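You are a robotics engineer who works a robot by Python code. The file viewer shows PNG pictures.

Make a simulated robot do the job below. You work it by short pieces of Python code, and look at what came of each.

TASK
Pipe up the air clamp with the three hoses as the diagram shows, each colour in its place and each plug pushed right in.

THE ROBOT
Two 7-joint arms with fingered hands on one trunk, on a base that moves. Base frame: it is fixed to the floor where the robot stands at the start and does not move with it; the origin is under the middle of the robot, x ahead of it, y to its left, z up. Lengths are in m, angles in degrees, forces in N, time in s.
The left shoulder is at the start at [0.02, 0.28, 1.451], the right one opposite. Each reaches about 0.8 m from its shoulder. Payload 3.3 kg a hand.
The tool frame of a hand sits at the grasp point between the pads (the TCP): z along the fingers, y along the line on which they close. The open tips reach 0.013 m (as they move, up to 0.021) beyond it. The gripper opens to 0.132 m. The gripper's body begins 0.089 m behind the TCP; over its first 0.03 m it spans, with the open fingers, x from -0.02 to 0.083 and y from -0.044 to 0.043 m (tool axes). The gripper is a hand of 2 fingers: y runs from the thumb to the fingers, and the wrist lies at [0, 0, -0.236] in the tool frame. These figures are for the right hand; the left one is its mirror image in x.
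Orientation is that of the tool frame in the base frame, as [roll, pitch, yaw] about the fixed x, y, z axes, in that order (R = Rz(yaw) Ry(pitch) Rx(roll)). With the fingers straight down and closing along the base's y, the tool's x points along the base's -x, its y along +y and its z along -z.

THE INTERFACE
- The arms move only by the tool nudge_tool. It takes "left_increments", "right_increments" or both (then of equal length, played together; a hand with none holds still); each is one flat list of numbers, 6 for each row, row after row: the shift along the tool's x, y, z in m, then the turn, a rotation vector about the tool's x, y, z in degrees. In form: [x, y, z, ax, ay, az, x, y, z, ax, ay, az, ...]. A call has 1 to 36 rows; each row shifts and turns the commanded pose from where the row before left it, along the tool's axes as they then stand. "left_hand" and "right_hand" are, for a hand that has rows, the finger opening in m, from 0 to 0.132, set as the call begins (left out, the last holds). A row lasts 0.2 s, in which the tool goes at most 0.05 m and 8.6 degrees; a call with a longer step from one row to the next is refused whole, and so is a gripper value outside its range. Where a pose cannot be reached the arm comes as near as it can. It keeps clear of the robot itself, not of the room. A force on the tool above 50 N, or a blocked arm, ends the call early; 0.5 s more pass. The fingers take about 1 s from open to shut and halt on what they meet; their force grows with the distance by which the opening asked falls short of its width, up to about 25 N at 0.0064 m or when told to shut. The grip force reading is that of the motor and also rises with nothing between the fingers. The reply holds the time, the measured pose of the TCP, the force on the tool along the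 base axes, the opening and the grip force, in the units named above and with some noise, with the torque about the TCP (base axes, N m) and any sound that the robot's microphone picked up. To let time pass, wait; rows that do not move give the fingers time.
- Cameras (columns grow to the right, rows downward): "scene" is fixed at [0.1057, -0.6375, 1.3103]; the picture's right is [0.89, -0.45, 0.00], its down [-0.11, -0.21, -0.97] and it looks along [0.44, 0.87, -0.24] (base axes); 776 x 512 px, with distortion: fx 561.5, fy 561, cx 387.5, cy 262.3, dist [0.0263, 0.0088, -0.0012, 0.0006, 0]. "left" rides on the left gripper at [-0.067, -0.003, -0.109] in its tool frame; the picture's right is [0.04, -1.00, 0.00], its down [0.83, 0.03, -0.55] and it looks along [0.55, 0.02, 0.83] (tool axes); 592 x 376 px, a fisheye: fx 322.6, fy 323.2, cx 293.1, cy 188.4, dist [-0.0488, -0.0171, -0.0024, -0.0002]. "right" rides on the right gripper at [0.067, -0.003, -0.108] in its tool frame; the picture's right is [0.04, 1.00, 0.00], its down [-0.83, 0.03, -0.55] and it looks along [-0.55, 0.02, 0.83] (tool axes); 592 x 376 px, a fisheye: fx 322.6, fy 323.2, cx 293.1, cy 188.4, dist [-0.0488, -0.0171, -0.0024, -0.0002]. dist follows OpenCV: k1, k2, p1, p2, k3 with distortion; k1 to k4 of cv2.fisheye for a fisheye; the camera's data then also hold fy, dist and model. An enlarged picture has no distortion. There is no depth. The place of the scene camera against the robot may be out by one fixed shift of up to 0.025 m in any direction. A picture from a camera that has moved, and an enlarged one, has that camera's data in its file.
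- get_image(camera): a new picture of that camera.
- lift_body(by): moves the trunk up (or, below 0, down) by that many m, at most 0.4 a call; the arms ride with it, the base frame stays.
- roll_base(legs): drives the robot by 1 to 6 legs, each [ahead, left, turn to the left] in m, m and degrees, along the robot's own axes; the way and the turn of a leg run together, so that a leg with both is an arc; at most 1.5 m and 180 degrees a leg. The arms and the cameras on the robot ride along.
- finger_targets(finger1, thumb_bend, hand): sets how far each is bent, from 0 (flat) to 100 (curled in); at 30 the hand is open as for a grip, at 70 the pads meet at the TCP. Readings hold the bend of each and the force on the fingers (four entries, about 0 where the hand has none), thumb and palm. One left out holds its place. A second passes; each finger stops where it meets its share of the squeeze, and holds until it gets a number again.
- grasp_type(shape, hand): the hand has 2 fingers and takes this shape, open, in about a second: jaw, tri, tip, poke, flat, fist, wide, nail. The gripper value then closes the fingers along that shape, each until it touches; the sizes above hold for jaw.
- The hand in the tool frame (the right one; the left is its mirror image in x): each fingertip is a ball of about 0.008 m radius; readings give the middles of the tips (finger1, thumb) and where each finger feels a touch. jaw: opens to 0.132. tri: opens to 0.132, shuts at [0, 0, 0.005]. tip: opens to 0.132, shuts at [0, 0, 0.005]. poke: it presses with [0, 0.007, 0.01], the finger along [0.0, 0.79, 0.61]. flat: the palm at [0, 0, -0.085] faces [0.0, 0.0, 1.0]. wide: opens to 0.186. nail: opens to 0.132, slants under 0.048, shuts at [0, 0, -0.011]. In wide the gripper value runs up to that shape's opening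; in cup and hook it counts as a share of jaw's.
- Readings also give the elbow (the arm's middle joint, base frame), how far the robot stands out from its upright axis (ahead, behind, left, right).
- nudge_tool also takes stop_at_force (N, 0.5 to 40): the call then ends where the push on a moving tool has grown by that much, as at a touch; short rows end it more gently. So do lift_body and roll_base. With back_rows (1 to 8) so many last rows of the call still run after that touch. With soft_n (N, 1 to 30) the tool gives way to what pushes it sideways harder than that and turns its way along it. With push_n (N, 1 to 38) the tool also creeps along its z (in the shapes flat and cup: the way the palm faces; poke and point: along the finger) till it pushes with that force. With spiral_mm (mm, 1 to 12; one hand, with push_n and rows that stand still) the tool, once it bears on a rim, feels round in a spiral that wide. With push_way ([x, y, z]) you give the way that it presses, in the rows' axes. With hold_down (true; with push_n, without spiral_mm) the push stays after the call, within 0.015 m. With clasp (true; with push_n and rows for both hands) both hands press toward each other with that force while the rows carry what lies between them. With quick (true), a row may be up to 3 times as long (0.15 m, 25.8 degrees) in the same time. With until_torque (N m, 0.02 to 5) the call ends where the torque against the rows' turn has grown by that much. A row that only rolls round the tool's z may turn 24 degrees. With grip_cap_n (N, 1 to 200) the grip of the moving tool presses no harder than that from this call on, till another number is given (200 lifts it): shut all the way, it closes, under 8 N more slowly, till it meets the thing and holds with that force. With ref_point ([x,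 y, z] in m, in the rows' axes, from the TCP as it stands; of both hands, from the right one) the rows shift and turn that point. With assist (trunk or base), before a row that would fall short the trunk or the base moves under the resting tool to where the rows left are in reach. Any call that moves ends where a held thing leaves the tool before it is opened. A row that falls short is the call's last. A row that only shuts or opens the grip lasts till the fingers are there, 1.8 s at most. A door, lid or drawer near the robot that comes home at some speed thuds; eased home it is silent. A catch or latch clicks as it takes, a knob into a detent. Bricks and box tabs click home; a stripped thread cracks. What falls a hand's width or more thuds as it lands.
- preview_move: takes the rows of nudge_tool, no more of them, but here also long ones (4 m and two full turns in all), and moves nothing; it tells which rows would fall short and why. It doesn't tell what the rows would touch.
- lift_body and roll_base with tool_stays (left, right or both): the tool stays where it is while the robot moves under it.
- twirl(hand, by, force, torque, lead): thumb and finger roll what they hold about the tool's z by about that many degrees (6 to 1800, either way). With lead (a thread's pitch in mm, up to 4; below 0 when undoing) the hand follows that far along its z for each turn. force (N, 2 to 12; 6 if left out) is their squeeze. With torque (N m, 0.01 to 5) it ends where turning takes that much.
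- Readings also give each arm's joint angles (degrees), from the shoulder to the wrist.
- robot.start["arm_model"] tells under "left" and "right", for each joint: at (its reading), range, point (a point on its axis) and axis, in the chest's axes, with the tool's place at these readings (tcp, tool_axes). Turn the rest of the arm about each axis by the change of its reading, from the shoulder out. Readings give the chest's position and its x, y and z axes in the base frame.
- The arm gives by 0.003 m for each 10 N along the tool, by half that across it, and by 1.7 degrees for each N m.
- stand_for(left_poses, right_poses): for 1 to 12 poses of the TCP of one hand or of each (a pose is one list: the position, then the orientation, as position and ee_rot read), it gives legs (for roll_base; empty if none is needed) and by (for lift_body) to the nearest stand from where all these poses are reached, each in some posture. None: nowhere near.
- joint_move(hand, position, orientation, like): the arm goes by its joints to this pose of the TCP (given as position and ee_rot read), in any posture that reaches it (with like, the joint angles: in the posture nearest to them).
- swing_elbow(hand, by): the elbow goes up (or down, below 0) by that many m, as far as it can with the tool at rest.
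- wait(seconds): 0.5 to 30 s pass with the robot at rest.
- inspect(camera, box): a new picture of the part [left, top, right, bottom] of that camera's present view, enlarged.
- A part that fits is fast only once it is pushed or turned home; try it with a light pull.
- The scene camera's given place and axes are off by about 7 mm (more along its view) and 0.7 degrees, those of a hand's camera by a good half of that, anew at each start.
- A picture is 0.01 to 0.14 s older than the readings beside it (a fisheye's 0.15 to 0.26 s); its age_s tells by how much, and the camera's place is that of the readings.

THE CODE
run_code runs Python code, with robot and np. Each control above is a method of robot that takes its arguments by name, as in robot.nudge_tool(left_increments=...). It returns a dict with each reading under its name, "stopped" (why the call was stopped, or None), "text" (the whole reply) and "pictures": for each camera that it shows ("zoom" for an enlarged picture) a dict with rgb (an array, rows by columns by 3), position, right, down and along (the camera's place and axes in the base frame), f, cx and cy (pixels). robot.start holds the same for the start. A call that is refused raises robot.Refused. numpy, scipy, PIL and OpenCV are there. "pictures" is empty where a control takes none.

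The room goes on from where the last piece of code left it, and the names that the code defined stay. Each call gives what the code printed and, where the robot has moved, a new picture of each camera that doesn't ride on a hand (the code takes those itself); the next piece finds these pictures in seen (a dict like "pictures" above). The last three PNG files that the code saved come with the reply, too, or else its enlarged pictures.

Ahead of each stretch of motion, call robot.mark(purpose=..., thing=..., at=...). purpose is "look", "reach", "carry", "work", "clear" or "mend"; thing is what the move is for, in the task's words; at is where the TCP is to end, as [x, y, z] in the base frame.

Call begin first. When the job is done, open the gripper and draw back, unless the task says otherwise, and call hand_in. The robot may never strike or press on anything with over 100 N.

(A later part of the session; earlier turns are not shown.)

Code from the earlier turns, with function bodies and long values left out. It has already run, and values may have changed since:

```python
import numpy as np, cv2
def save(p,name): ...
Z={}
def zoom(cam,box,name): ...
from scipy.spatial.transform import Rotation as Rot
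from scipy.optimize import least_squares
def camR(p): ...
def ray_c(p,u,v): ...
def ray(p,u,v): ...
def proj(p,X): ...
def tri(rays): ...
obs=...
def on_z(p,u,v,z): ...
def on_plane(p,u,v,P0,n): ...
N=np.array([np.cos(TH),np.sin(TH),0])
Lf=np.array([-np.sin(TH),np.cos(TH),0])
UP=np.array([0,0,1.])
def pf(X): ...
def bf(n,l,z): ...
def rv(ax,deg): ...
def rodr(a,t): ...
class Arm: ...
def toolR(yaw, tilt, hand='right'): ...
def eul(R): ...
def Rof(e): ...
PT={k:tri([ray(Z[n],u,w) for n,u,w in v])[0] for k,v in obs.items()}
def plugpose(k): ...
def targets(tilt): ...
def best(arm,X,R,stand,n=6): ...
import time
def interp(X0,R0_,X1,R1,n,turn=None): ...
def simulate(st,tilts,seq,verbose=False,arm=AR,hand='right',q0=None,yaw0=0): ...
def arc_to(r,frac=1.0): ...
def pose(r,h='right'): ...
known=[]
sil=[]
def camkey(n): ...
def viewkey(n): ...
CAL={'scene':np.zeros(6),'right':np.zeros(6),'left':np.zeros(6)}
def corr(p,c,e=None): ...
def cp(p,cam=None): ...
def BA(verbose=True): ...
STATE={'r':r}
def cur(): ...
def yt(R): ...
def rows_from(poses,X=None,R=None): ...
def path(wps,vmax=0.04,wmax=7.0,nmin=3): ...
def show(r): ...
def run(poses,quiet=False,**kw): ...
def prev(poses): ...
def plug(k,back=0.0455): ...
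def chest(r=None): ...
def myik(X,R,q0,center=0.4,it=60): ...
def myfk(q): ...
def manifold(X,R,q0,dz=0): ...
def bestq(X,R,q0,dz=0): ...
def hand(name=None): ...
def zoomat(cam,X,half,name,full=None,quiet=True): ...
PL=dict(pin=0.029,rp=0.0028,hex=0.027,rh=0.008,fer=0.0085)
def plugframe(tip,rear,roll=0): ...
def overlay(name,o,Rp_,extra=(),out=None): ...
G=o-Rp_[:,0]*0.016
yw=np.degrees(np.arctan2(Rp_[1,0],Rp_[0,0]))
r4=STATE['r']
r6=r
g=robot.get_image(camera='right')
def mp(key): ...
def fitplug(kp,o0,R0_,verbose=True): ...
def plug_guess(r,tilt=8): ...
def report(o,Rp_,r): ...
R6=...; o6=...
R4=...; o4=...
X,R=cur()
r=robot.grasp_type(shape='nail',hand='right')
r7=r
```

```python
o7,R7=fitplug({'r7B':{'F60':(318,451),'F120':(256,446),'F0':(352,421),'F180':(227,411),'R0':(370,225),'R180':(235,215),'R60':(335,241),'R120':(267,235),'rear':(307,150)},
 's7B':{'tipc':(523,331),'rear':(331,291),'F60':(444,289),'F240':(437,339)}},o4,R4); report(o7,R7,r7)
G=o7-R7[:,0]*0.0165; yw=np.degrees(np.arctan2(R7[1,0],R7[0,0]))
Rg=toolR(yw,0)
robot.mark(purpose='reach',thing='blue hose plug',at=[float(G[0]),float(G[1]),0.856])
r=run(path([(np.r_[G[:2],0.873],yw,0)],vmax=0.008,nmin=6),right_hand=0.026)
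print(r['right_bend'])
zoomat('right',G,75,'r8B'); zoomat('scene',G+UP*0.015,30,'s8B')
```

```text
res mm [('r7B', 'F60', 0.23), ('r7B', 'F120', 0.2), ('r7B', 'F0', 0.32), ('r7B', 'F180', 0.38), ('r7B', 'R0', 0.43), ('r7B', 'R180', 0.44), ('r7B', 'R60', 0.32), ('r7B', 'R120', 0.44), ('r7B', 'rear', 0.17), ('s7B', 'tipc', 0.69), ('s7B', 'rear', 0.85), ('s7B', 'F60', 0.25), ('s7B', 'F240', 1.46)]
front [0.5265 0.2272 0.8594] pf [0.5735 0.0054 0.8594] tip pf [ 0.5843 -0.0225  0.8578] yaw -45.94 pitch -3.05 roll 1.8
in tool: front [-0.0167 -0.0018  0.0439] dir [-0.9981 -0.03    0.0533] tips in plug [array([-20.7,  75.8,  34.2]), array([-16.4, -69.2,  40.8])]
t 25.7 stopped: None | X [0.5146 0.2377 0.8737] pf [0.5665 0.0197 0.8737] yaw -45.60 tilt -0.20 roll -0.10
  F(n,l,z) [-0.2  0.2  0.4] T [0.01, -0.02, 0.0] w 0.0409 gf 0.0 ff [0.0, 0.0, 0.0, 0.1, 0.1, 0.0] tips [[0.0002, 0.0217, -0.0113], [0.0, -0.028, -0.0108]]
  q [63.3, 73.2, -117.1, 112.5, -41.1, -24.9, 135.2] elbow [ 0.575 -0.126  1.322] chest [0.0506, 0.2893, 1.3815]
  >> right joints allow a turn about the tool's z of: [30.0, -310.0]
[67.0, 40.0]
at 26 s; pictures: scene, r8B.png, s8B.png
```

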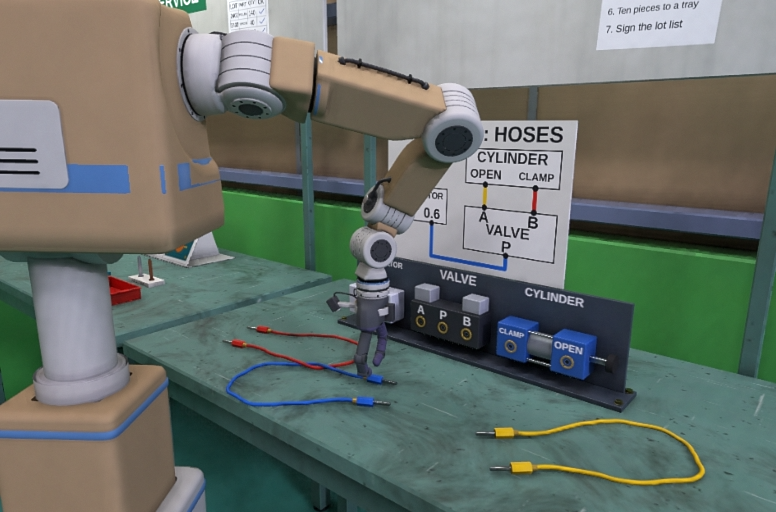

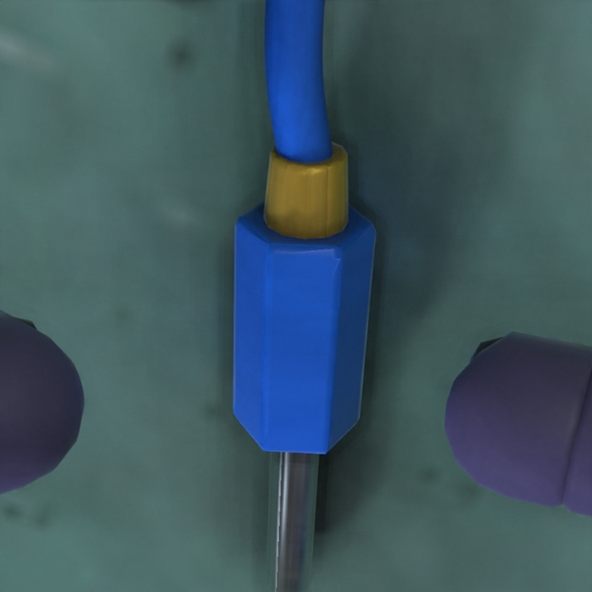

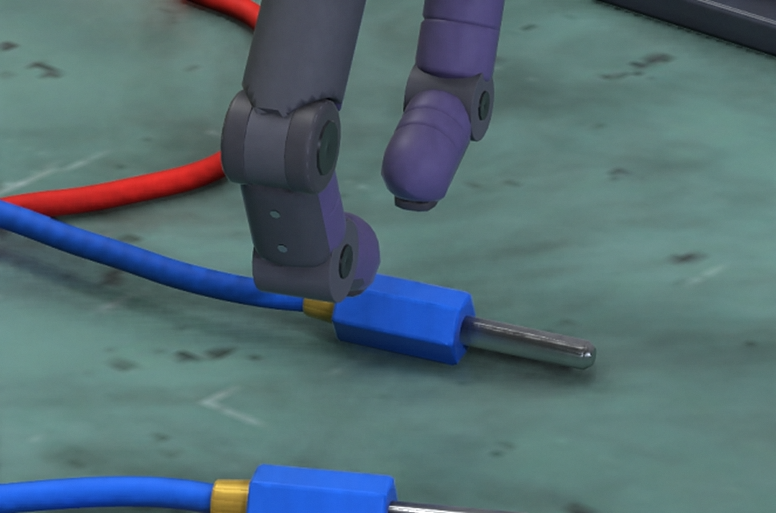

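```python
r8=STATE['r']
hand('r8')
zoomat('right',G,75,'r8C'); zoomat('scene',G+UP*0.015,30,'s8C')
```

```text
at 26 s; pictures: r8.png, r8C.png, s8C.png
```

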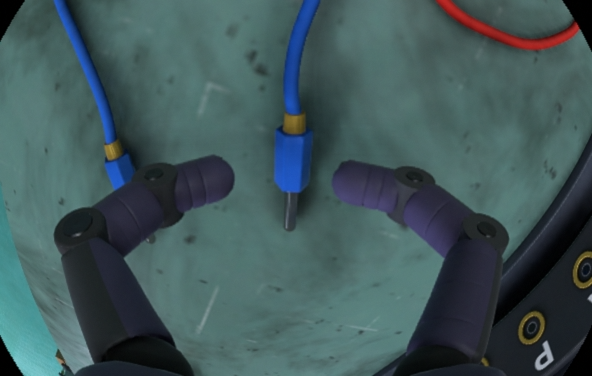

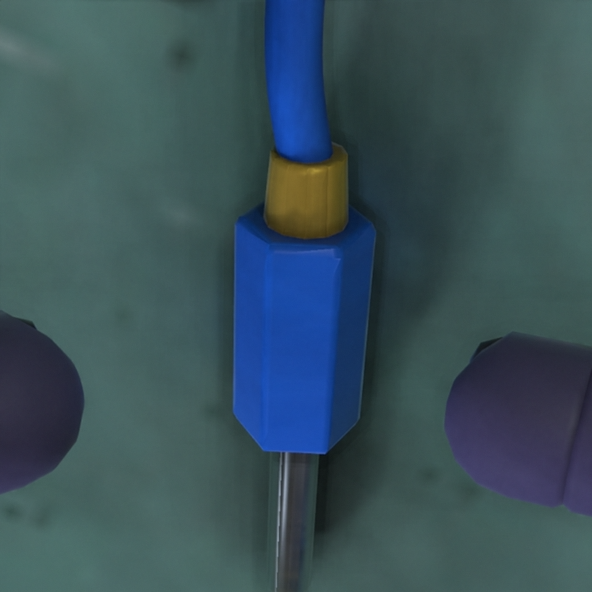

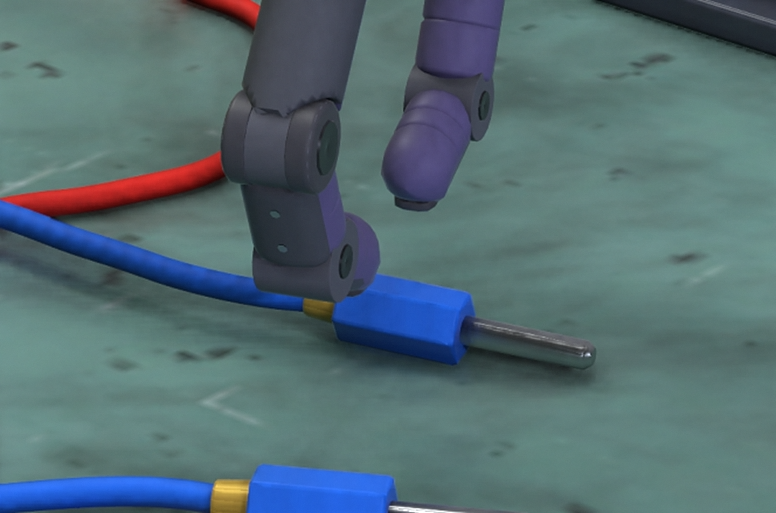

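```python
Xg=np.r_[G[:2],0]+Rg[:,1]*0.003
r=run([(Xg+UP*z,Rg) for z in (0.869,0.863,0.858,0.855,0.853,0.8515,0.850,0.8485,0.847,0.8455,0.844)],stop_at_force=3.0)
print(r['right_bend']); r9=r
zoomat('right',G,75,'r9B'); zoomat('scene',G+UP*0.010,30,'s9B')
```

```text
t 28.7 stopped: stopped in row 11 (right hand): the force on the tool changed by as much as was asked; the commanded pose now lies on the row's line, as far along as the tool got | X [0.5158 0.2414 0.8467] pf [0.569  0.0227 0.8467] yaw -46.20 tilt 0.10 roll 0.30
  F(n,l,z) [ 0.2 -0.7 -1.1] T [-0.02, 0.0, 0.0] w 0.0198 gf 8.7 ff [0.8, 0.0, 0.0, 0.0, 1.0, 0.0] tips [[-0.0001, 0.0134, -0.0138], [0.0, -0.0167, -0.0141]]
  q [59.0, 69.2, -117.2, 106.9, -36.2, -24.8, 134.0] elbow [ 0.576 -0.111  1.306] chest [0.0508, 0.2894, 1.3815]
  >> right_touch: [[0.0001, 0.0059, -0.011], [-0.0007, -0.0101, -0.0109]]
  >> right joints allow a turn about the tool's z of: [40.0, -310.0]
  >> stopped in row 11 (right hand): the force on the tool changed by as much as was asked; the commanded pose now lies on the row's line, as far along as the tool got
[73.0, 54.0]
at 29 s; pictures: scene, r9B.png, s9B.png
```

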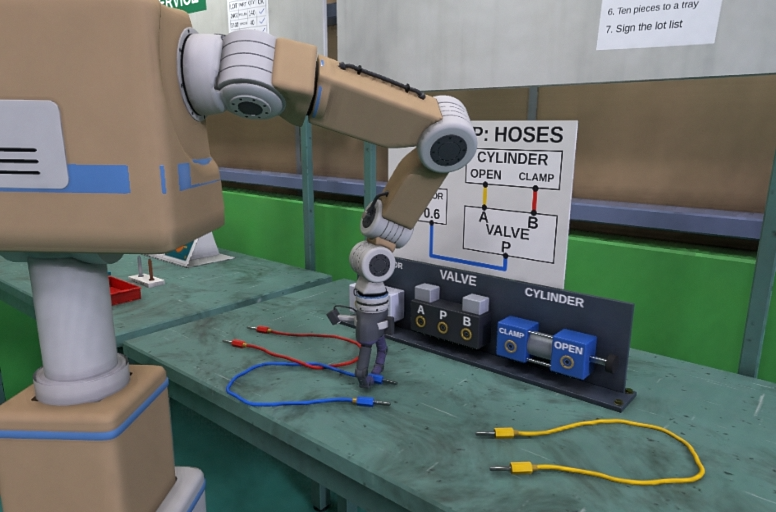

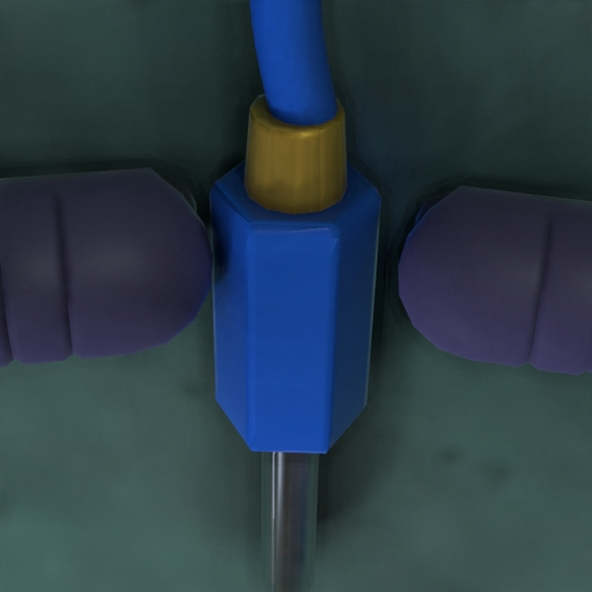

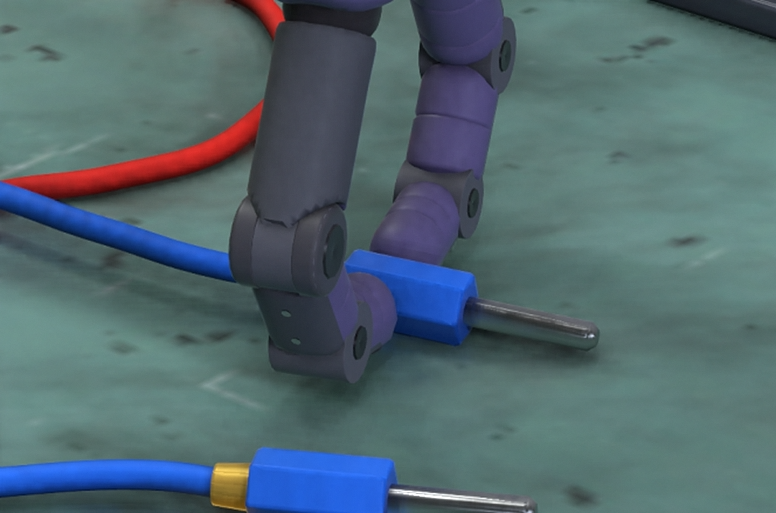

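```python
r=robot.nudge_tool(right_increments=[0.0]*6*5,right_hand=0.0,grip_cap_n=8,push_n=3); STATE['r']=r; show(r); print(r['right_bend']); r10=r
zoomat('right',G,75,'r10B'); zoomat('scene',G+UP*0.010,30,'s10B')
```

```text
t 30.3 stopped: None | X [0.5157 0.2417 0.8471] pf [0.5691 0.023  0.8471] yaw -46.30 tilt 0.20 roll 0.40
  F(n,l,z) [-0.6 -0.3  3.8] T [0.0, 0.02, -0.01] w 0.013 gf 4.8 ff [5.2, 0.0, 0.1, 0.1, 5.0, 0.0] tips [[0.0006, 0.012, -0.0133], [-0.0001, -0.0154, -0.0124]]
  q [59.0, 69.2, -117.1, 106.9, -36.3, -24.8, 134.0] elbow [ 0.576 -0.111  1.306] chest [0.0502, 0.2893, 1.3815]
  >> left_mean force: [-0.12, 0.14, 0.4]
  >> right_mean force: [0.33, 0.1, 4.36]
  >> right_touch: [[0.0, 0.0062, -0.0091], [0.0009, -0.0105, -0.0094]]
  >> right joints allow a turn about the tool's z of: [40.0, -310.0]
[73.0, 55.0]
at 30 s; pictures: scene, r10B.png, s10B.png
```

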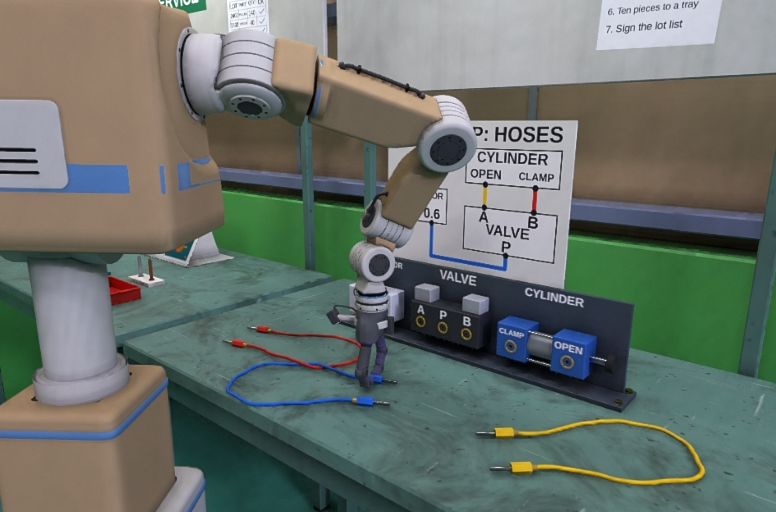

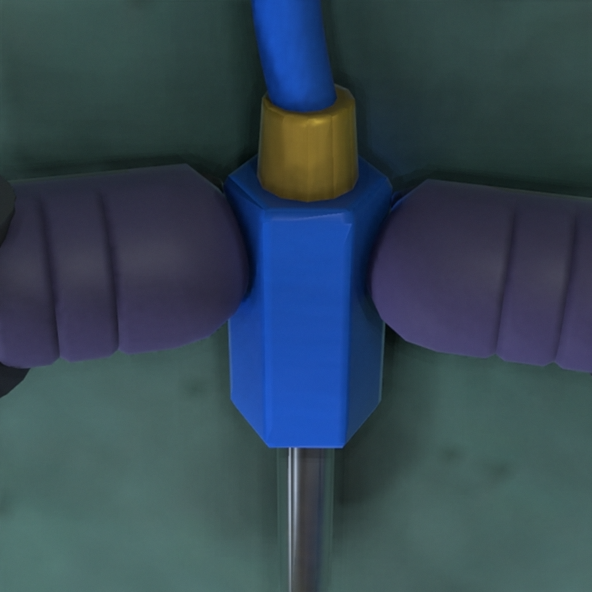

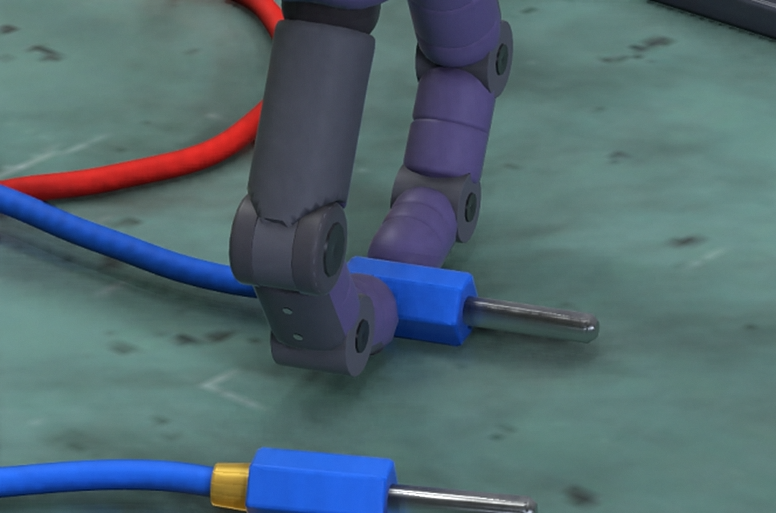

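```python
r=robot.nudge_tool(right_increments=[0.0]*6*4,right_hand=0.0,grip_cap_n=16,push_n=5); STATE['r']=r; show(r); print(r['right_bend']); r11=r
zoomat('right',G,75,'r11B'); zoomat('scene',G+UP*0.010,30,'s11B')
```

```text
t 31.5 stopped: None | X [0.5158 0.2415 0.8465] pf [0.5691 0.0227 0.8465] yaw -46.30 tilt 0.20 roll 0.40
  F(n,l,z) [-1.   1.1  6.6] T [0.0, -0.01, 0.02] w 0.0133 gf 4.7 ff [6.0, 0.1, 0.1, 0.0, 6.0, 0.0] tips [[0.0006, 0.012, -0.0133], [-0.0001, -0.0154, -0.0124]]
  q [58.9, 69.1, -117.1, 106.7, -36.1, -24.7, 133.9] elbow [ 0.576 -0.111  1.306] chest [0.0479, 0.2897, 1.3824]
  >> left_mean force: [0.0, 0.23, 0.04]
  >> right_mean force: [-0.15, -0.14, 4.2]
  >> right_touch: [[0.0003, 0.0059, -0.0092], [-0.0004, -0.0098, -0.0102]]
  >> right joints allow a turn about the tool's z of: [40.0, -310.0]
[73.0, 55.0]
at 31 s; pictures: scene, r11B.png, s11B.png
```

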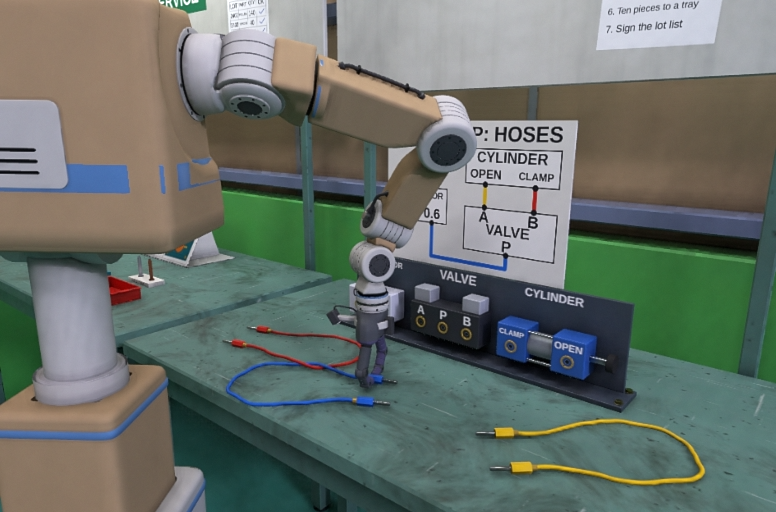

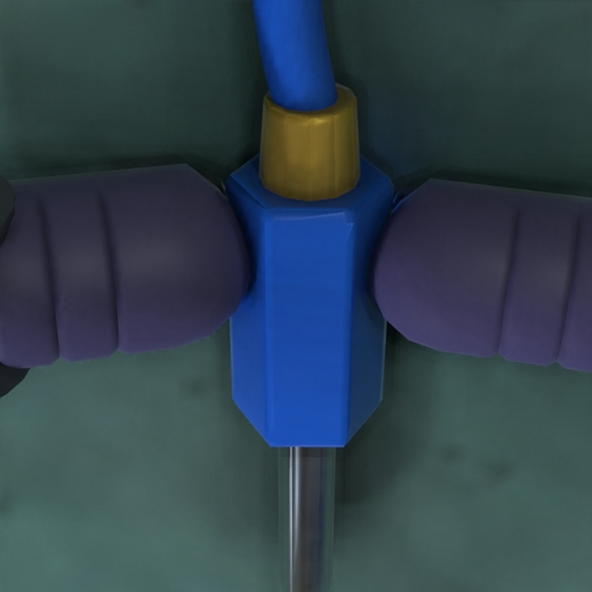

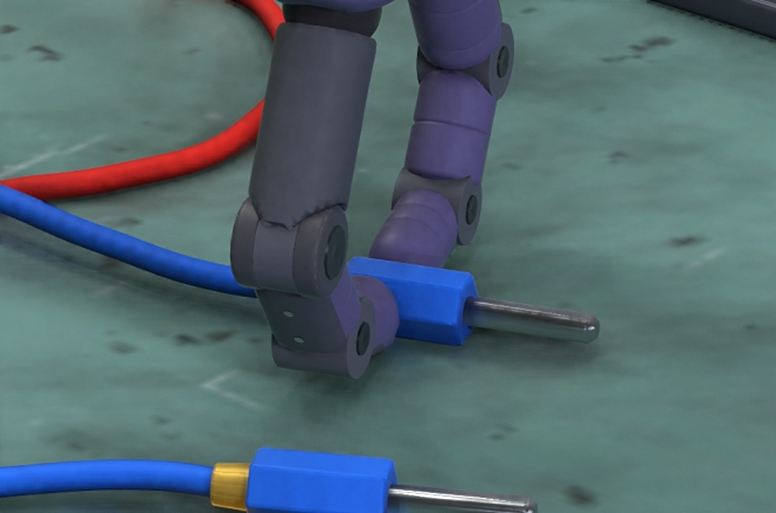

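```python
X,R=cur()
robot.mark(purpose='carry',thing='blue hose plug to regulator port 0.6',at=[float(v) for v in PT['p06']-N*0.06])
r=run([(X+UP*z,R) for z in (0.004,0.012,0.020,0.028,0.035,0.039)]); print(r['right_bend'])
r12=r; X,R=cur()
zoomat('right',X-R[:,2]*0.010-R[:,0]*0.012,85,'r12B'); zoomat('scene',X+UP*0.012,22,'s12B')
```

```text
t 33.1 stopped: None | X [0.5159 0.2419 0.8848] pf [0.5693 0.0231 0.8848] yaw -46.30 tilt 0.20 roll 0.40
  F(n,l,z) [ 0.6 -0.  -0.7] T [-0.01, -0.03, 0.02] w 0.0081 gf 14.8 ff [10.9, 0.0, 0.1, 0.0, 11.3, 0.0] tips [[-0.0001, 0.0111, -0.0105], [0.0002, -0.0135, -0.0111]]
  q [63.8, 74.4, -114.5, 114.4, -44.5, -25.4, 136.9] elbow [ 0.575 -0.134  1.327] chest [0.0505, 0.2882, 1.3804]
  >> right_touch: [[0.0007, 0.0052, -0.0052], [0.0005, -0.0084, -0.0066]]
  >> right joints allow a turn about the tool's z of: [30.0, -310.0]
[73.0, 57.0]
at 33 s; pictures: scene, r12B.png, s12B.png
```

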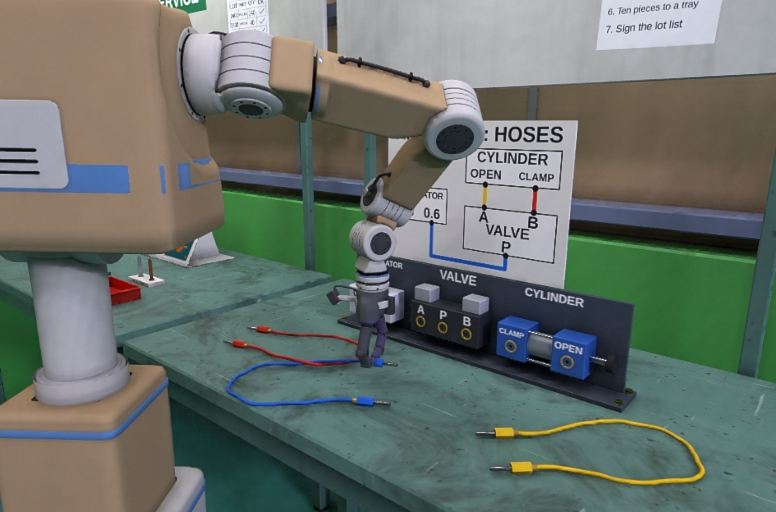

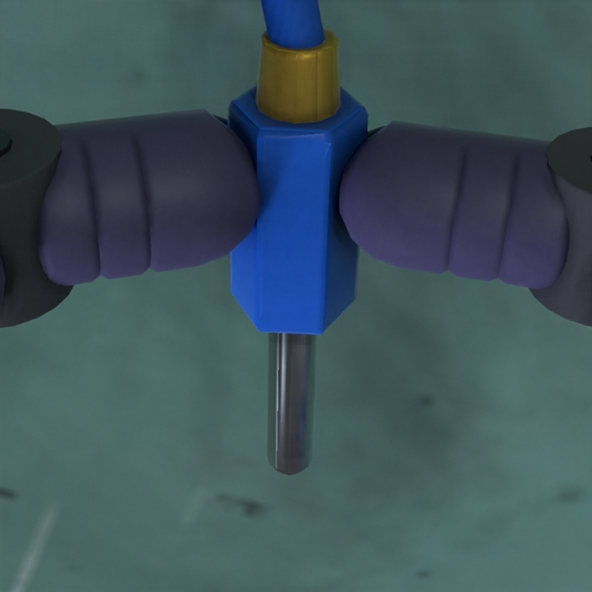

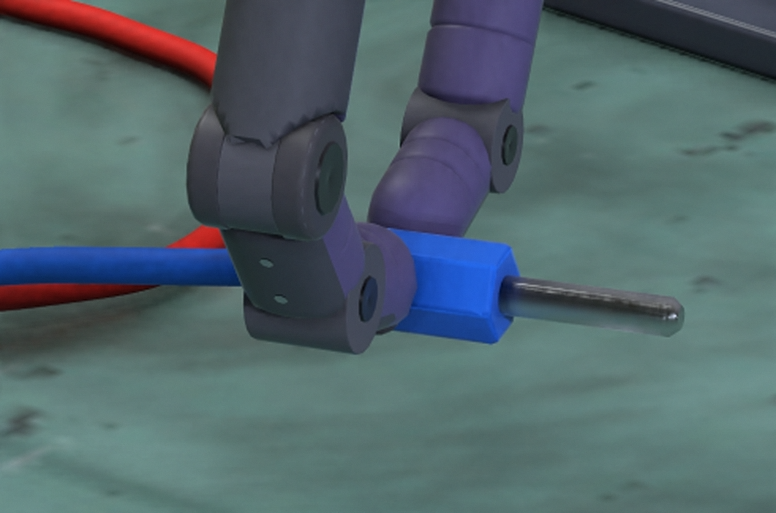

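```python
o12,R12=fitplug({'r12B':{'F60':(322,334),'F120':(259,331),'F0':(356,298),'F180':(230,293),'R0':(368,113),'R180':(230,104),'R60':(332,133),'R120':(259,128),'tipc':(290,452),'rear':(301,38)},
 's12B':{'tipc':(665,316),'F60':(509,246),'F240':(496,343)}},*plug_guess(r12,0)); report(o12,R12,r12)
X,R=pose(r12)
overlay('r12B',o12,R12); overlay('s12B',o12,R12,[X+R@np.array(t) for t in r12['right_fingertips']])
```

```text
res mm [('r12B', 'F60', 0.22), ('r12B', 'F120', 0.2), ('r12B', 'F0', 0.48), ('r12B', 'F180', 0.22), ('r12B', 'R0', 0.63), ('r12B', 'R180', 0.41), ('r12B', 'R60', 0.26), ('r12B', 'R120', 0.4), ('r12B', 'tipc', 0.29), ('r12B', 'rear', 0.04), ('s12B', 'tipc', 2.89), ('s12B', 'F60', 2.81), ('s12B', 'F240', 3.39)]
front [0.5273 0.2291 0.8909] pf [0.5749 0.0069 0.8909] tip pf [ 0.5857 -0.0211  0.8916] yaw -46.13 pitch 1.39 roll 3.2
in tool: front [-0.0171 -0.0005 -0.006 ] dir [-0.9998  0.0031 -0.0207] tips in plug [array([-16.9,  11.9,   4.3]), array([-17.2, -12.6,   6.1])]
at 33 s; pictures: ov_r12B.png, ov_s12B.png
```

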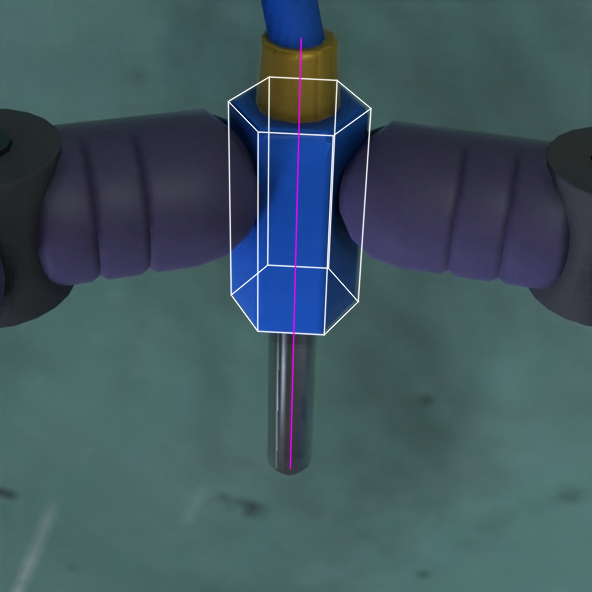

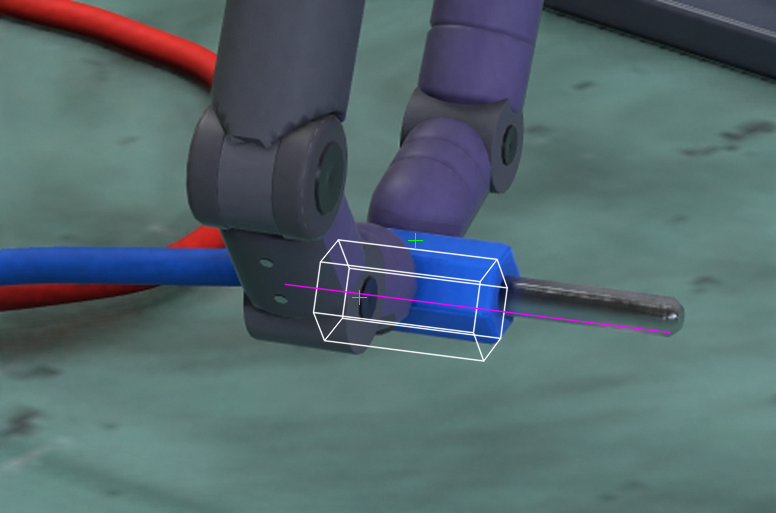

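```python
PY=22.5; Nn=np.array([np.cos(np.radians(PY)),np.sin(np.radians(PY)),0]); Ll=np.cross(UP,Nn)
def inhand(o,Rp_,r):
    X,R=pose(r); return R.T@(o-X),R.T@Rp_
IH=inhand(o12,R12,r12)
def tcp_for(tip,IH,R): return tip-R@(IH[0]+IH[1][:,0]*PL['pin'])
Rt=toolR(PY,0); Xa=tcp_for(PT['p06']-UP*0.003-Nn*0.022,IH,Rt); print(pf(Xa))
X,R=cur()
pp=path([(bf(0.615,0.11,0.91),-5,0),(Xa,PY,0)],vmax=0.03); prev(pp)
```

```text
[0.6857 0.1684 0.9045]
13 every row is in reach
right fingertips at the last pose, as now bent (base frame): [[0.563, 0.432, 0.914], [0.572, 0.408, 0.914]]
at 33 s; pictures: scene
```

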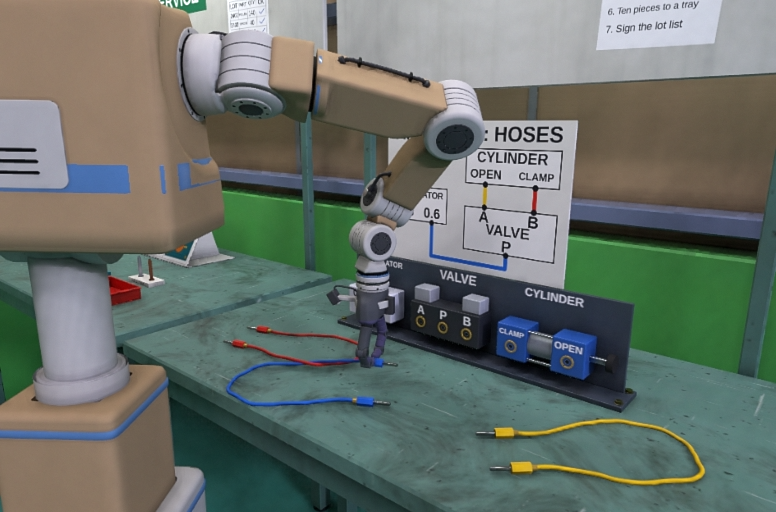

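```python
robot.mark(purpose='carry',thing='blue hose plug to regulator port 0.6',at=[float(v) for v in Xa])
r=run(pp); r13=r; X,R=cur()
hand('r13')
zoomat('right',X+Nn*0.028+UP*0.006,95,'r13B'); zoomat('scene',X+Nn*0.035+UP*0.01,25,'s13B')
```

```text
t 36.2 stopped: None | X [0.5666 0.4207 0.903 ] pf [0.6854 0.1683 0.903 ] yaw 22.50 tilt -0.10 roll -0.20
  F(n,l,z) [ 0.6  0.3 -0.4] T [-0.04, 0.0, -0.01] w 0.0073 gf 15.7 ff [15.4, 0.0, 0.1, 0.0, 15.8, 0.1] tips [[-0.0001, 0.0111, -0.0105], [0.0002, -0.0135, -0.0111]]
  q [77.6, 45.4, -113.5, 82.0, -56.8, -4.5, 74.4] elbow [0.624 0.014 1.322] chest [0.05, 0.2903, 1.3811]
  >> right_touch: [[0.001, 0.0052, -0.0052], [0.0014, -0.0074, -0.0062]]
  >> right joints allow a turn about the tool's z of: [110.0, -260.0]
at 36 s; pictures: scene, r13.png, r13B.png, s13B.png
```

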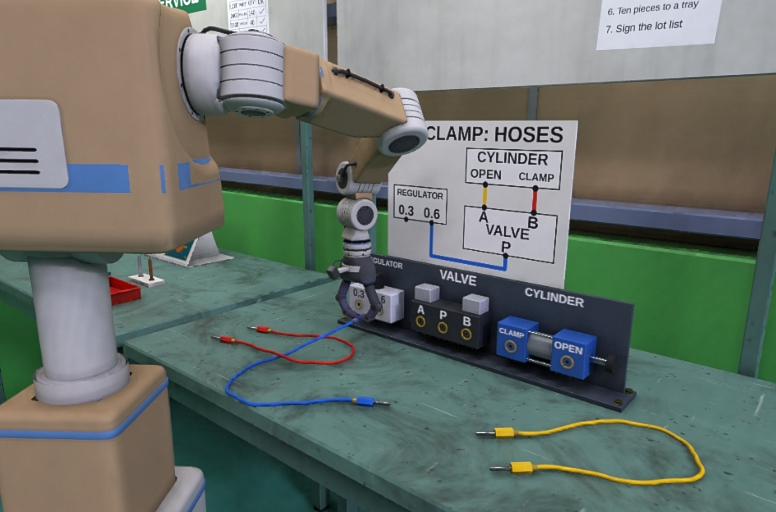

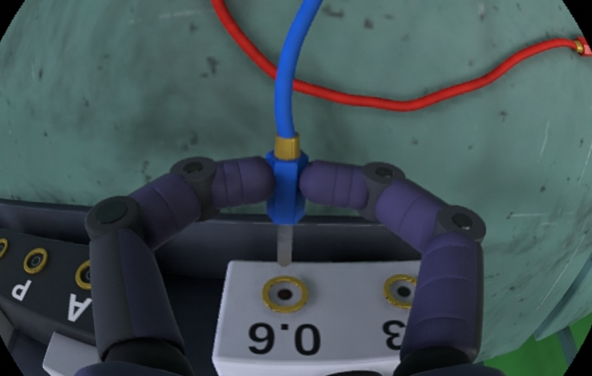

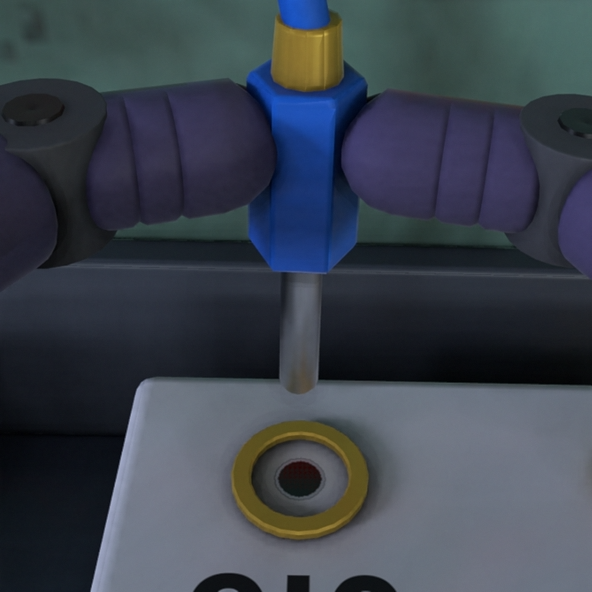

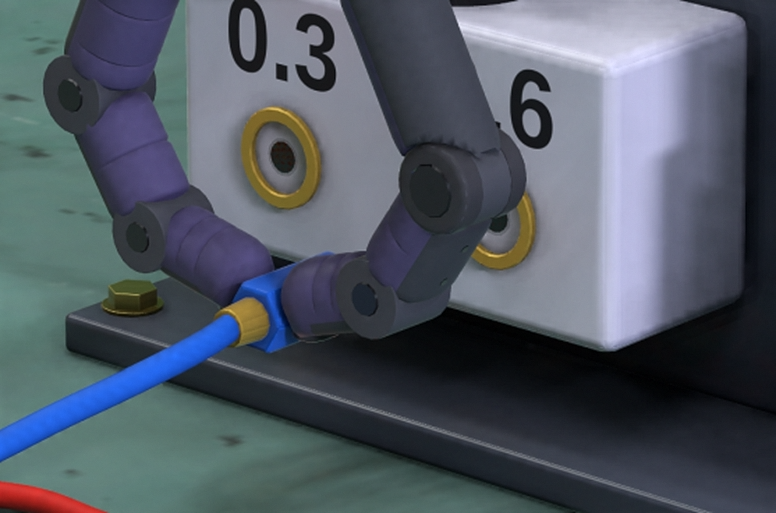

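```python
PLUGS={
'4':({'r4B':{'F60':(346,446),'F120':(268,443),'F0':(386,398),'F180':(232,388),'R0':(408,192),'R180':(229,180),'R60':(362,231),'R120':(269,225),'tipc':(302,560),'rear':(320,103)},'s4B':{'tipc':(526,328),'F60':(446,286),'F240':(438,337)}},(o4,R4)),
'6':({'r6C':{'F60':(335,342),'F120':(271,341),'F0':(365,302),'R0':(389,110),'R180':(242,103),'R60':(358,139),'R120':(278,134),'tipc':(287,465),'rear':(321,36)},'s6B':{'tipc':(661,312),'rear':(290,277),'F60':(503,246),'F240':(492,346)}},(o6,R6)),
'7':({'r7B':{'F60':(318,451),'F120':(256,446),'F0':(352,421),'F180':(227,411),'R0':(370,225),'R180':(235,215),'R60':(335,241),'R120':(267,235),'rear':(307,150)},'s7B':{'tipc':(523,331),'rear':(331,291),'F60':(444,289),'F240':(437,339)}},(o7,R7)),
'12':({'r12B':{'F60':(322,334),'F120':(259,331),'F0':(356,298),'F180':(230,293),'R0':(368,113),'R180':(230,104),'R60':(332,133),'R120':(259,128),'tipc':(290,452),'rear':(301,38)},'s12B':{'tipc':(665,316),'F60':(509,246),'F240':(496,343)}},(o12,R12)),
}
X,R=pose(r13)
PLUGS['13']=({'r13B':{'F60':(328,273),'F120':(272,271),'F0':(358,240),'F180':(249,235),'R0':(368,81),'R180':(247,75),'R60':(336,101),'R120':(274,97),'tipc':(299,374),'rear':(307,21)},'s13B':{'rear':(228,326),'R240':(268,351),'R60':(243,283)}},(X+R@IH[0],R@IH[1]))
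obs['p06']+=[('r13B',300,479),('s13B',495,218)]; obs['p03']+=[('r13',403,291),('s13B',283,157)]; obs['P'].append(('r13',36,261))
STATIC=['p03','p06','A','P','B','CL','OP','boltL','boltR','y1tip','y1rear','y2tip','y2rear','b1tip','b1rear']
VE={}
def BA2(verbose=True):
    from scipy.sparse import lil_matrix
    names=STATIC; pn=list(PLUGS)
    allv=[n for k in names for n,_,_ in obs[k]]+[n for k in pn for n in PLUGS[k][0]]+[s[0] for s in sil]
    views=sorted({viewkey(n) for n in allv if n[0]=='r'}); nv=len(views)
    far={v:(v[2]>1.3) for v in views}
    x0=np.r_[CAL['scene'],CAL['right'],np.zeros(6*nv),0.0083,0.0083,PL['pin'],PL['hex'],PL['rh'],PL['fer'],np.array([PT[k] for k in names]).ravel(),np.zeros(6*len(pn))]
    i1=12+6*nv; i2=i1+6; i3=i2+3*len(names)
    RC={}
    def rc(n,u,w):
        if (n,u,w) not in RC: RC[(n,u,w)]=ray_c(Z[n],u,w)
        return RC[(n,u,w)]
    VK={n:viewkey(n) for n in set(allv)|{k[0] for k in known}}
    def f(x,lab=None):
        C={'scene':x[:6],'right':x[6:12]}; E={v:x[12+6*i:18+6*i] for i,v in enumerate(views)}
        rad=x[i1:i1+2]; PL.update(zip(['pin','hex','rh','fer'],x[i1+2:i2])); P=x[i2:i3].reshape(-1,3); out=[]; cache={}
        def cam(n):
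            k=VK[n]
            if k not in cache: cache[k]=corr(Z[n],C[camkey(n)],E.get(k))
            return cache[k]
        def add(n,u,w,X,tag,s=None):
            o,Rc=cam(n); y=Rc.T@(X-o); d=np.linalg.norm(y); e=y-rc(n,u,w)*d
            out.extend(e/(s or max(0.00025,d*0.0005,1.2*d/Z[n]['f'])))
            if lab is not None: lab.append((tag,n,round(float(np.linalg.norm(e))*1000,2)))
        for k,X in zip(names,P):
            for n,u,w in obs[k]:
                if n[0]!='l': add(n,u,w,X,k)
        for j,k in enumerate(pn):
            kp,(o0,R0_)=PLUGS[k]; xx=x[i3+6*j:i3+6*j+6]; Rr=R0_@Rot.from_rotvec(xx[3:]).as_matrix()
            for n,d in kp.items():
                for key,(u,w) in d.items(): add(n,u,w,o0+xx[:3]+Rr@mp(key),k+key)
            if k=='4': out.append((o0[2]+xx[2]-0.8567)/0.001)
        for n,u,w,X,s in known: add(n,u,w,X,'known',s*2)
        for n,X,pts,i in sil:
            o,Rc=cam(n); y=Rc.T@(X-o)
            for u,w in pts: out.append((np.linalg.norm(np.cross(y,rc(n,u,w)))-rad[i])/0.001)
        out.extend((rad-0.0083)/0.0004)
        out.extend(C['scene'][:3]/0.012); out.extend(C['scene'][3:]/0.009); out.extend(C['right'][:3]/0.003); out.extend(C['right'][3:]/0.005)
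        for v in views: out.extend(E[v][:3]/(0.0015 if far[v] else 0.0007)); out.extend(E[v][3:]/0.002)
        return np.array(out)
    s=least_squares(f,x0,loss='soft_l1',f_scale=2,x_scale=0.001,max_nfev=25); x=s.x; lab=[]; f(x,lab)
    CAL['scene']=x[:6].copy(); CAL['right']=x[6:12].copy()
    for i,v in enumerate(views): VE[v]=x[12+6*i:18+6*i].copy()
    for k,X in zip(names,x[i2:i3].reshape(-1,3)): PT[k]=X
    for j,k in enumerate(pn):
        kp,(o0,R0_)=PLUGS[k]; xx=x[i3+6*j:i3+6*j+6]; PLUGS[k]=(kp,(o0+xx[:3],R0_@Rot.from_rotvec(xx[3:]).as_matrix()))
    if verbose:
        print('cost',s.cost,'rad',x[i1:i1+2],{k:round(float(v),4) for k,v in PL.items()})
        for c in ['scene','right']: print(c,CAL[c][:3]*1000,np.degrees(CAL[c][3:]))
        for v in views: print(np.array(v),(VE[v][:3]*1000).round(2),np.degrees(VE[v][3:]).round(3))
        print([l for l in lab if abs(l[2])>0.9])
        for k in names: print(k,PT[k],pf(PT[k]))
t0=time.time(); BA2(); print(time.time()-t0)
for k,rr in [('4',r4),('12',r12),('13',r13)]: report(*PLUGS[k][1],rr)
```

```text
cost 53.66185763018723 rad [0.0081 0.0082] {'pin': 0.0302, 'rp': 0.0028, 'hex': 0.027, 'rh': 0.0079, 'fer': 0.0081}
scene [-6.1527 -7.4259 -0.1206] [ 0.1761  0.2611 -0.1533]
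right [0.5715 3.7835 0.0066] [ 0.0549 -0.0409  0.3965]
[0.199 0.523 1.401] [-0.14 -0.27  0.43] [-0.006  0.019  0.022]
[ 0.281 -0.012  1.469] [-0.12 -0.42 -0.81] [-0.078 -0.03   0.035]
[0.293 0.355 1.47 ] [ 0.8  -0.91 -0.71] [0.08  0.039 0.027]
[0.455 0.296 0.963] [0.2  0.1  0.07] [-0.013  0.016 -0.002]
[0.456 0.295 0.994] [ 0.19  0.35 -0.32] [-0.028  0.019 -0.006]
[0.457 0.291 1.027] [-0.25 -0.11  0.84] [ 0.044 -0.035 -0.038]
[0.466 0.285 1.012] [-0.24 -0.33  0.14] [ 0.03  -0.015 -0.004]
[0.468 0.289 0.993] [ 0.48  1.06 -0.04] [-0.053  0.028 -0.003]
[0.507 0.396 1.013] [-0.48 -0.34 -0.37] [ 0.032 -0.047  0.022]
[('P', 'r2P', 1.06), ('B', 'r2P', 1.0), ('boltL', 'r2P', 1.13), ('b1tip', 'rRB', 2.53), ('b1rear', 'rRB', 2.87), ('7rear', 's7B', 0.96), ('known', 'sH', 1.12), ('known', 'sH', 1.46), ('known', 'sH', 1.09)]
p03 [0.6058 0.5065 0.9134] [0.7547 0.2321 0.9134]
p06 [0.6308 0.4479 0.9135] [0.755  0.1685 0.9135]
A [0.6753 0.3404 0.9139] [0.7545 0.0521 0.9139]
P [0.6977 0.2885 0.9135] [ 0.755  -0.0044  0.9135]
B [0.7195 0.2359 0.9138] [ 0.7547 -0.0613  0.9138]
CL [0.7575 0.1457 0.9133] [ 0.7548 -0.1592  0.9133]
OP [0.7997 0.0442 0.9139] [ 0.7543 -0.2692  0.9139]
boltL [0.5912 0.5627 0.8654] [0.763  0.2896 0.8654]
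boltR [ 0.8422 -0.035   0.8658] [ 0.7629 -0.3586  0.8658]
y1tip [ 0.5381 -0.0863  0.8586] [ 0.4626 -0.2881  0.8586]
y1rear [ 0.5983 -0.1126  0.8589] [ 0.5079 -0.3357  0.8589]
y2tip [ 0.5742 -0.0039  0.8588] [ 0.5278 -0.2261  0.8588]
y2rear [ 0.6343 -0.0307  0.8588] [ 0.5729 -0.2741  0.8588]
b1tip [0.4991 0.1376 0.8589] [ 0.5134 -0.0666  0.8589]
b1rear [0.4475 0.1779 0.859 ] [ 0.4814 -0.0094  0.859 ]
12.06807279586792
front [0.5287 0.2286 0.8574] pf [0.576  0.0059 0.8574] tip pf [ 0.5877 -0.022   0.8556] yaw -44.41 pitch -3.46 roll 2.4
in tool: front [-0.0159  0.0027  0.0089] dir [-0.9793  0.0012  0.2022] tips in plug [array([-15.8,  20.1,  -0.1]), array([-16.7, -26.2,   1.9])]
front [0.5292 0.2285 0.891 ] pf [0.5764 0.0056 0.891 ] tip pf [ 0.5873 -0.0226  0.8918] yaw -46.08 pitch 1.42 roll 2.8
in tool: front [-0.0189  0.0004 -0.0061] dir [-0.9998  0.004  -0.0213] tips in plug [array([-18.7,  11. ,   4.3]), array([-19. , -13.6,   5.9])]
front [0.5846 0.428  0.9106] pf [0.7048 0.168  0.9106] tip pf [0.735  0.168  0.9107] yaw 22.69 pitch 0.07 roll 2.0
in tool: front [-0.0194 -0.0001 -0.0077] dir [-1.      0.0033 -0.003 ] tips in plug [array([-19.3,  11.4,   2.4]), array([-19.6, -13.1,   4. ])]
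at 36 s; pictures: none, as the robot has not moved
```

```python
PY=22.8; Nn=N.copy(); Ll=Lf.copy()
def camtool(p,r):
    X,R=pose(r); return R.T@(np.array(p['position'])-X), R.T@camR(p)
for k,rr,n in [('12',r12,'r12B'),('13',r13,'r13B')]:
    print(camtool(Z[n],rr)[0])
    o,Rq=fitplug({n:PLUGS[k][0][n]},*PLUGS[k][1]); report(o,Rq,rr)
print('port by ray on face',pf(on_plane(cp(Z['r13B']),300,479,bf(0.7548,0,0),N)),pf(on_plane(cp(Z['s13B']),495,218,bf(0.7548,0,0),N)))
for uv in [(232,478),(369,480),(301,420),(300,539),(278,479),(322,479)]: print(pf(on_plane(cp(Z['r13B']),*uv,bf(0.7548-0.001,0,0),N)))
overlay('r13B',*PLUGS['13'][1],[PT['p06']]); overlay('s13B',*PLUGS['13'][1],[PT['p06'],PT['p03']])
```

```text
[ 0.0671 -0.0012 -0.1082]
res mm [('r12B', 'F60', 0.25), ('r12B', 'F120', 0.3), ('r12B', 'F0', 0.25), ('r12B', 'F180', 0.22), ('r12B', 'R0', 0.47), ('r12B', 'R180', 0.22), ('r12B', 'R60', 0.26), ('r12B', 'R120', 0.41), ('r12B', 'tipc', 0.16), ('r12B', 'rear', 0.07)]
front [0.5281 0.2287 0.8902] pf [0.5755 0.0062 0.8902] tip pf [ 0.5864 -0.022   0.891 ] yaw -46.12 pitch 1.43 roll 2.8
in tool: front [-0.018  -0.0002 -0.0054] dir [-0.9998  0.0033 -0.0215] tips in plug [array([-17.8,  11.6,   5. ]), array([-18.1, -13. ,   6.7])]
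[ 0.0649 -0.0009 -0.11  ]
res mm [('r13B', 'F60', 0.26), ('r13B', 'F120', 0.36), ('r13B', 'F0', 0.47), ('r13B', 'F180', 0.41), ('r13B', 'R0', 0.27), ('r13B', 'R180', 0.18), ('r13B', 'R60', 0.22), ('r13B', 'R120', 0.39), ('r13B', 'tipc', 0.1), ('r13B', 'rear', 0.35)]
front [0.5851 0.4289 0.9101] pf [0.7056 0.1687 0.9101] tip pf [0.7359 0.1686 0.9103] yaw 22.73 pitch 0.45 roll 2.1
in tool: front [-0.0203  0.0005 -0.0071] dir [-0.9999  0.004  -0.0097] tips in plug [array([-20.1,  10.8,   3.1]), array([-20.5, -13.7,   4.7])]
port by ray on face [0.7548 0.1692 0.9142] [0.7548 0.1681 0.913 ]
[0.7538 0.1575 0.915 ]
[0.7538 0.1811 0.9149]
[0.7538 0.1691 0.902 ]
[0.7538 0.1694 0.9266]
[0.7538 0.1654 0.9151]
[0.7538 0.173  0.9149]
at 36 s; pictures: ov_r13B.png, ov_s13B.png
```

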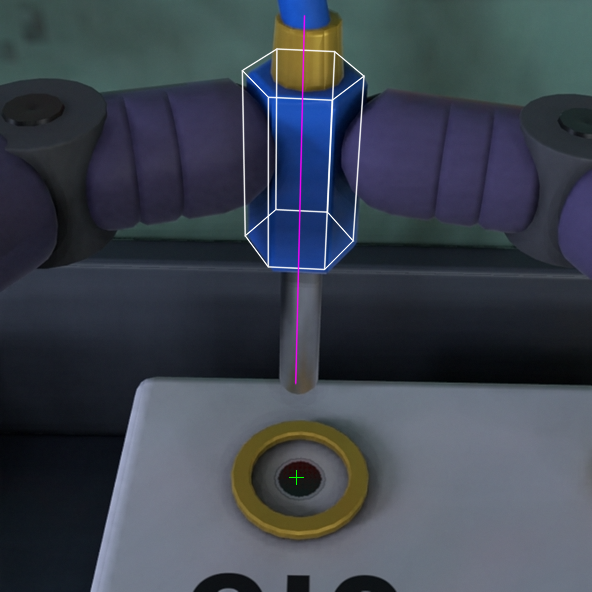

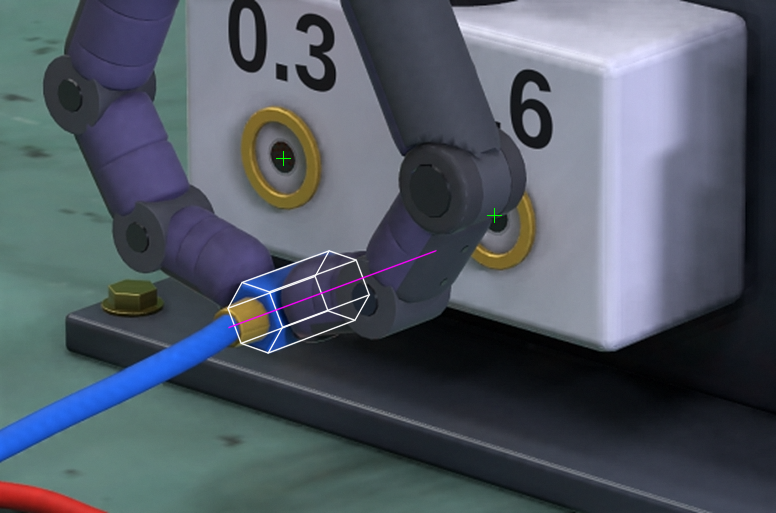

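```python
def rel(deltas,**kw):
    """deltas: per-row (n,l,z) steps, from the commanded pose"""
    X,R=cur(); rows=[]
    for d in deltas: rows+=[float(v) for v in R.T@bf(*d)]+[0.0,0.0,0.0]
    r=robot.nudge_tool(right_increments=rows,**kw); STATE['r']=r; show(r); return r
robot.mark(purpose='work',thing='blue hose plug into regulator port 0.6',at=[float(v) for v in cur()[0]+bf(0.0495,0.0005,0.0033)])
r=rel([(0.004,0.0003,0.0018),(0.005,0.0002,0.0015),(0.005,0,0)]+[(0.003,0,0)]*12,stop_at_force=5); r14=r; X,R=cur()
zoomat('right',X+Nn*0.02+UP*0.006,85,'r14B'); zoomat('scene',X+Nn*0.015+UP*0.01,25,'s14B')
```

```text
t 39.1 stopped: stopped in row 12 (right hand): the force on the tool changed by as much as was asked; the commanded pose now lies on the row's line, as far along as the tool got | X [0.5989 0.4361 0.9066] pf [0.7211 0.1699 0.9066] yaw 22.60 tilt 0.10 roll -0.30
  F(n,l,z) [ 3.7  0.5 -0.1] T [-0.03, 0.0, 0.0] w 0.0068 gf 16.4 ff [16.1, 0.0, 0.0, 0.0, 16.0, 0.0] tips [[-0.0001, 0.0111, -0.0105], [0.0002, -0.0135, -0.0111]]
  q [79.8, 42.6, -116.7, 72.7, -55.6, 1.9, 70.0] elbow [0.626 0.027 1.327] chest [0.0509, 0.2911, 1.3797]
  >> right_touch: [[0.0001, 0.0058, -0.005], [0.0001, -0.0074, -0.0057]]
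  >> right joints allow a turn about the tool's z of: [120.0, -250.0]
  >> stopped in row 12 (right hand): the force on the tool changed by as much as was asked; the commanded pose now lies on the row's line, as far along as the tool got
at 39 s; pictures: scene, r14B.png, s14B.png
```

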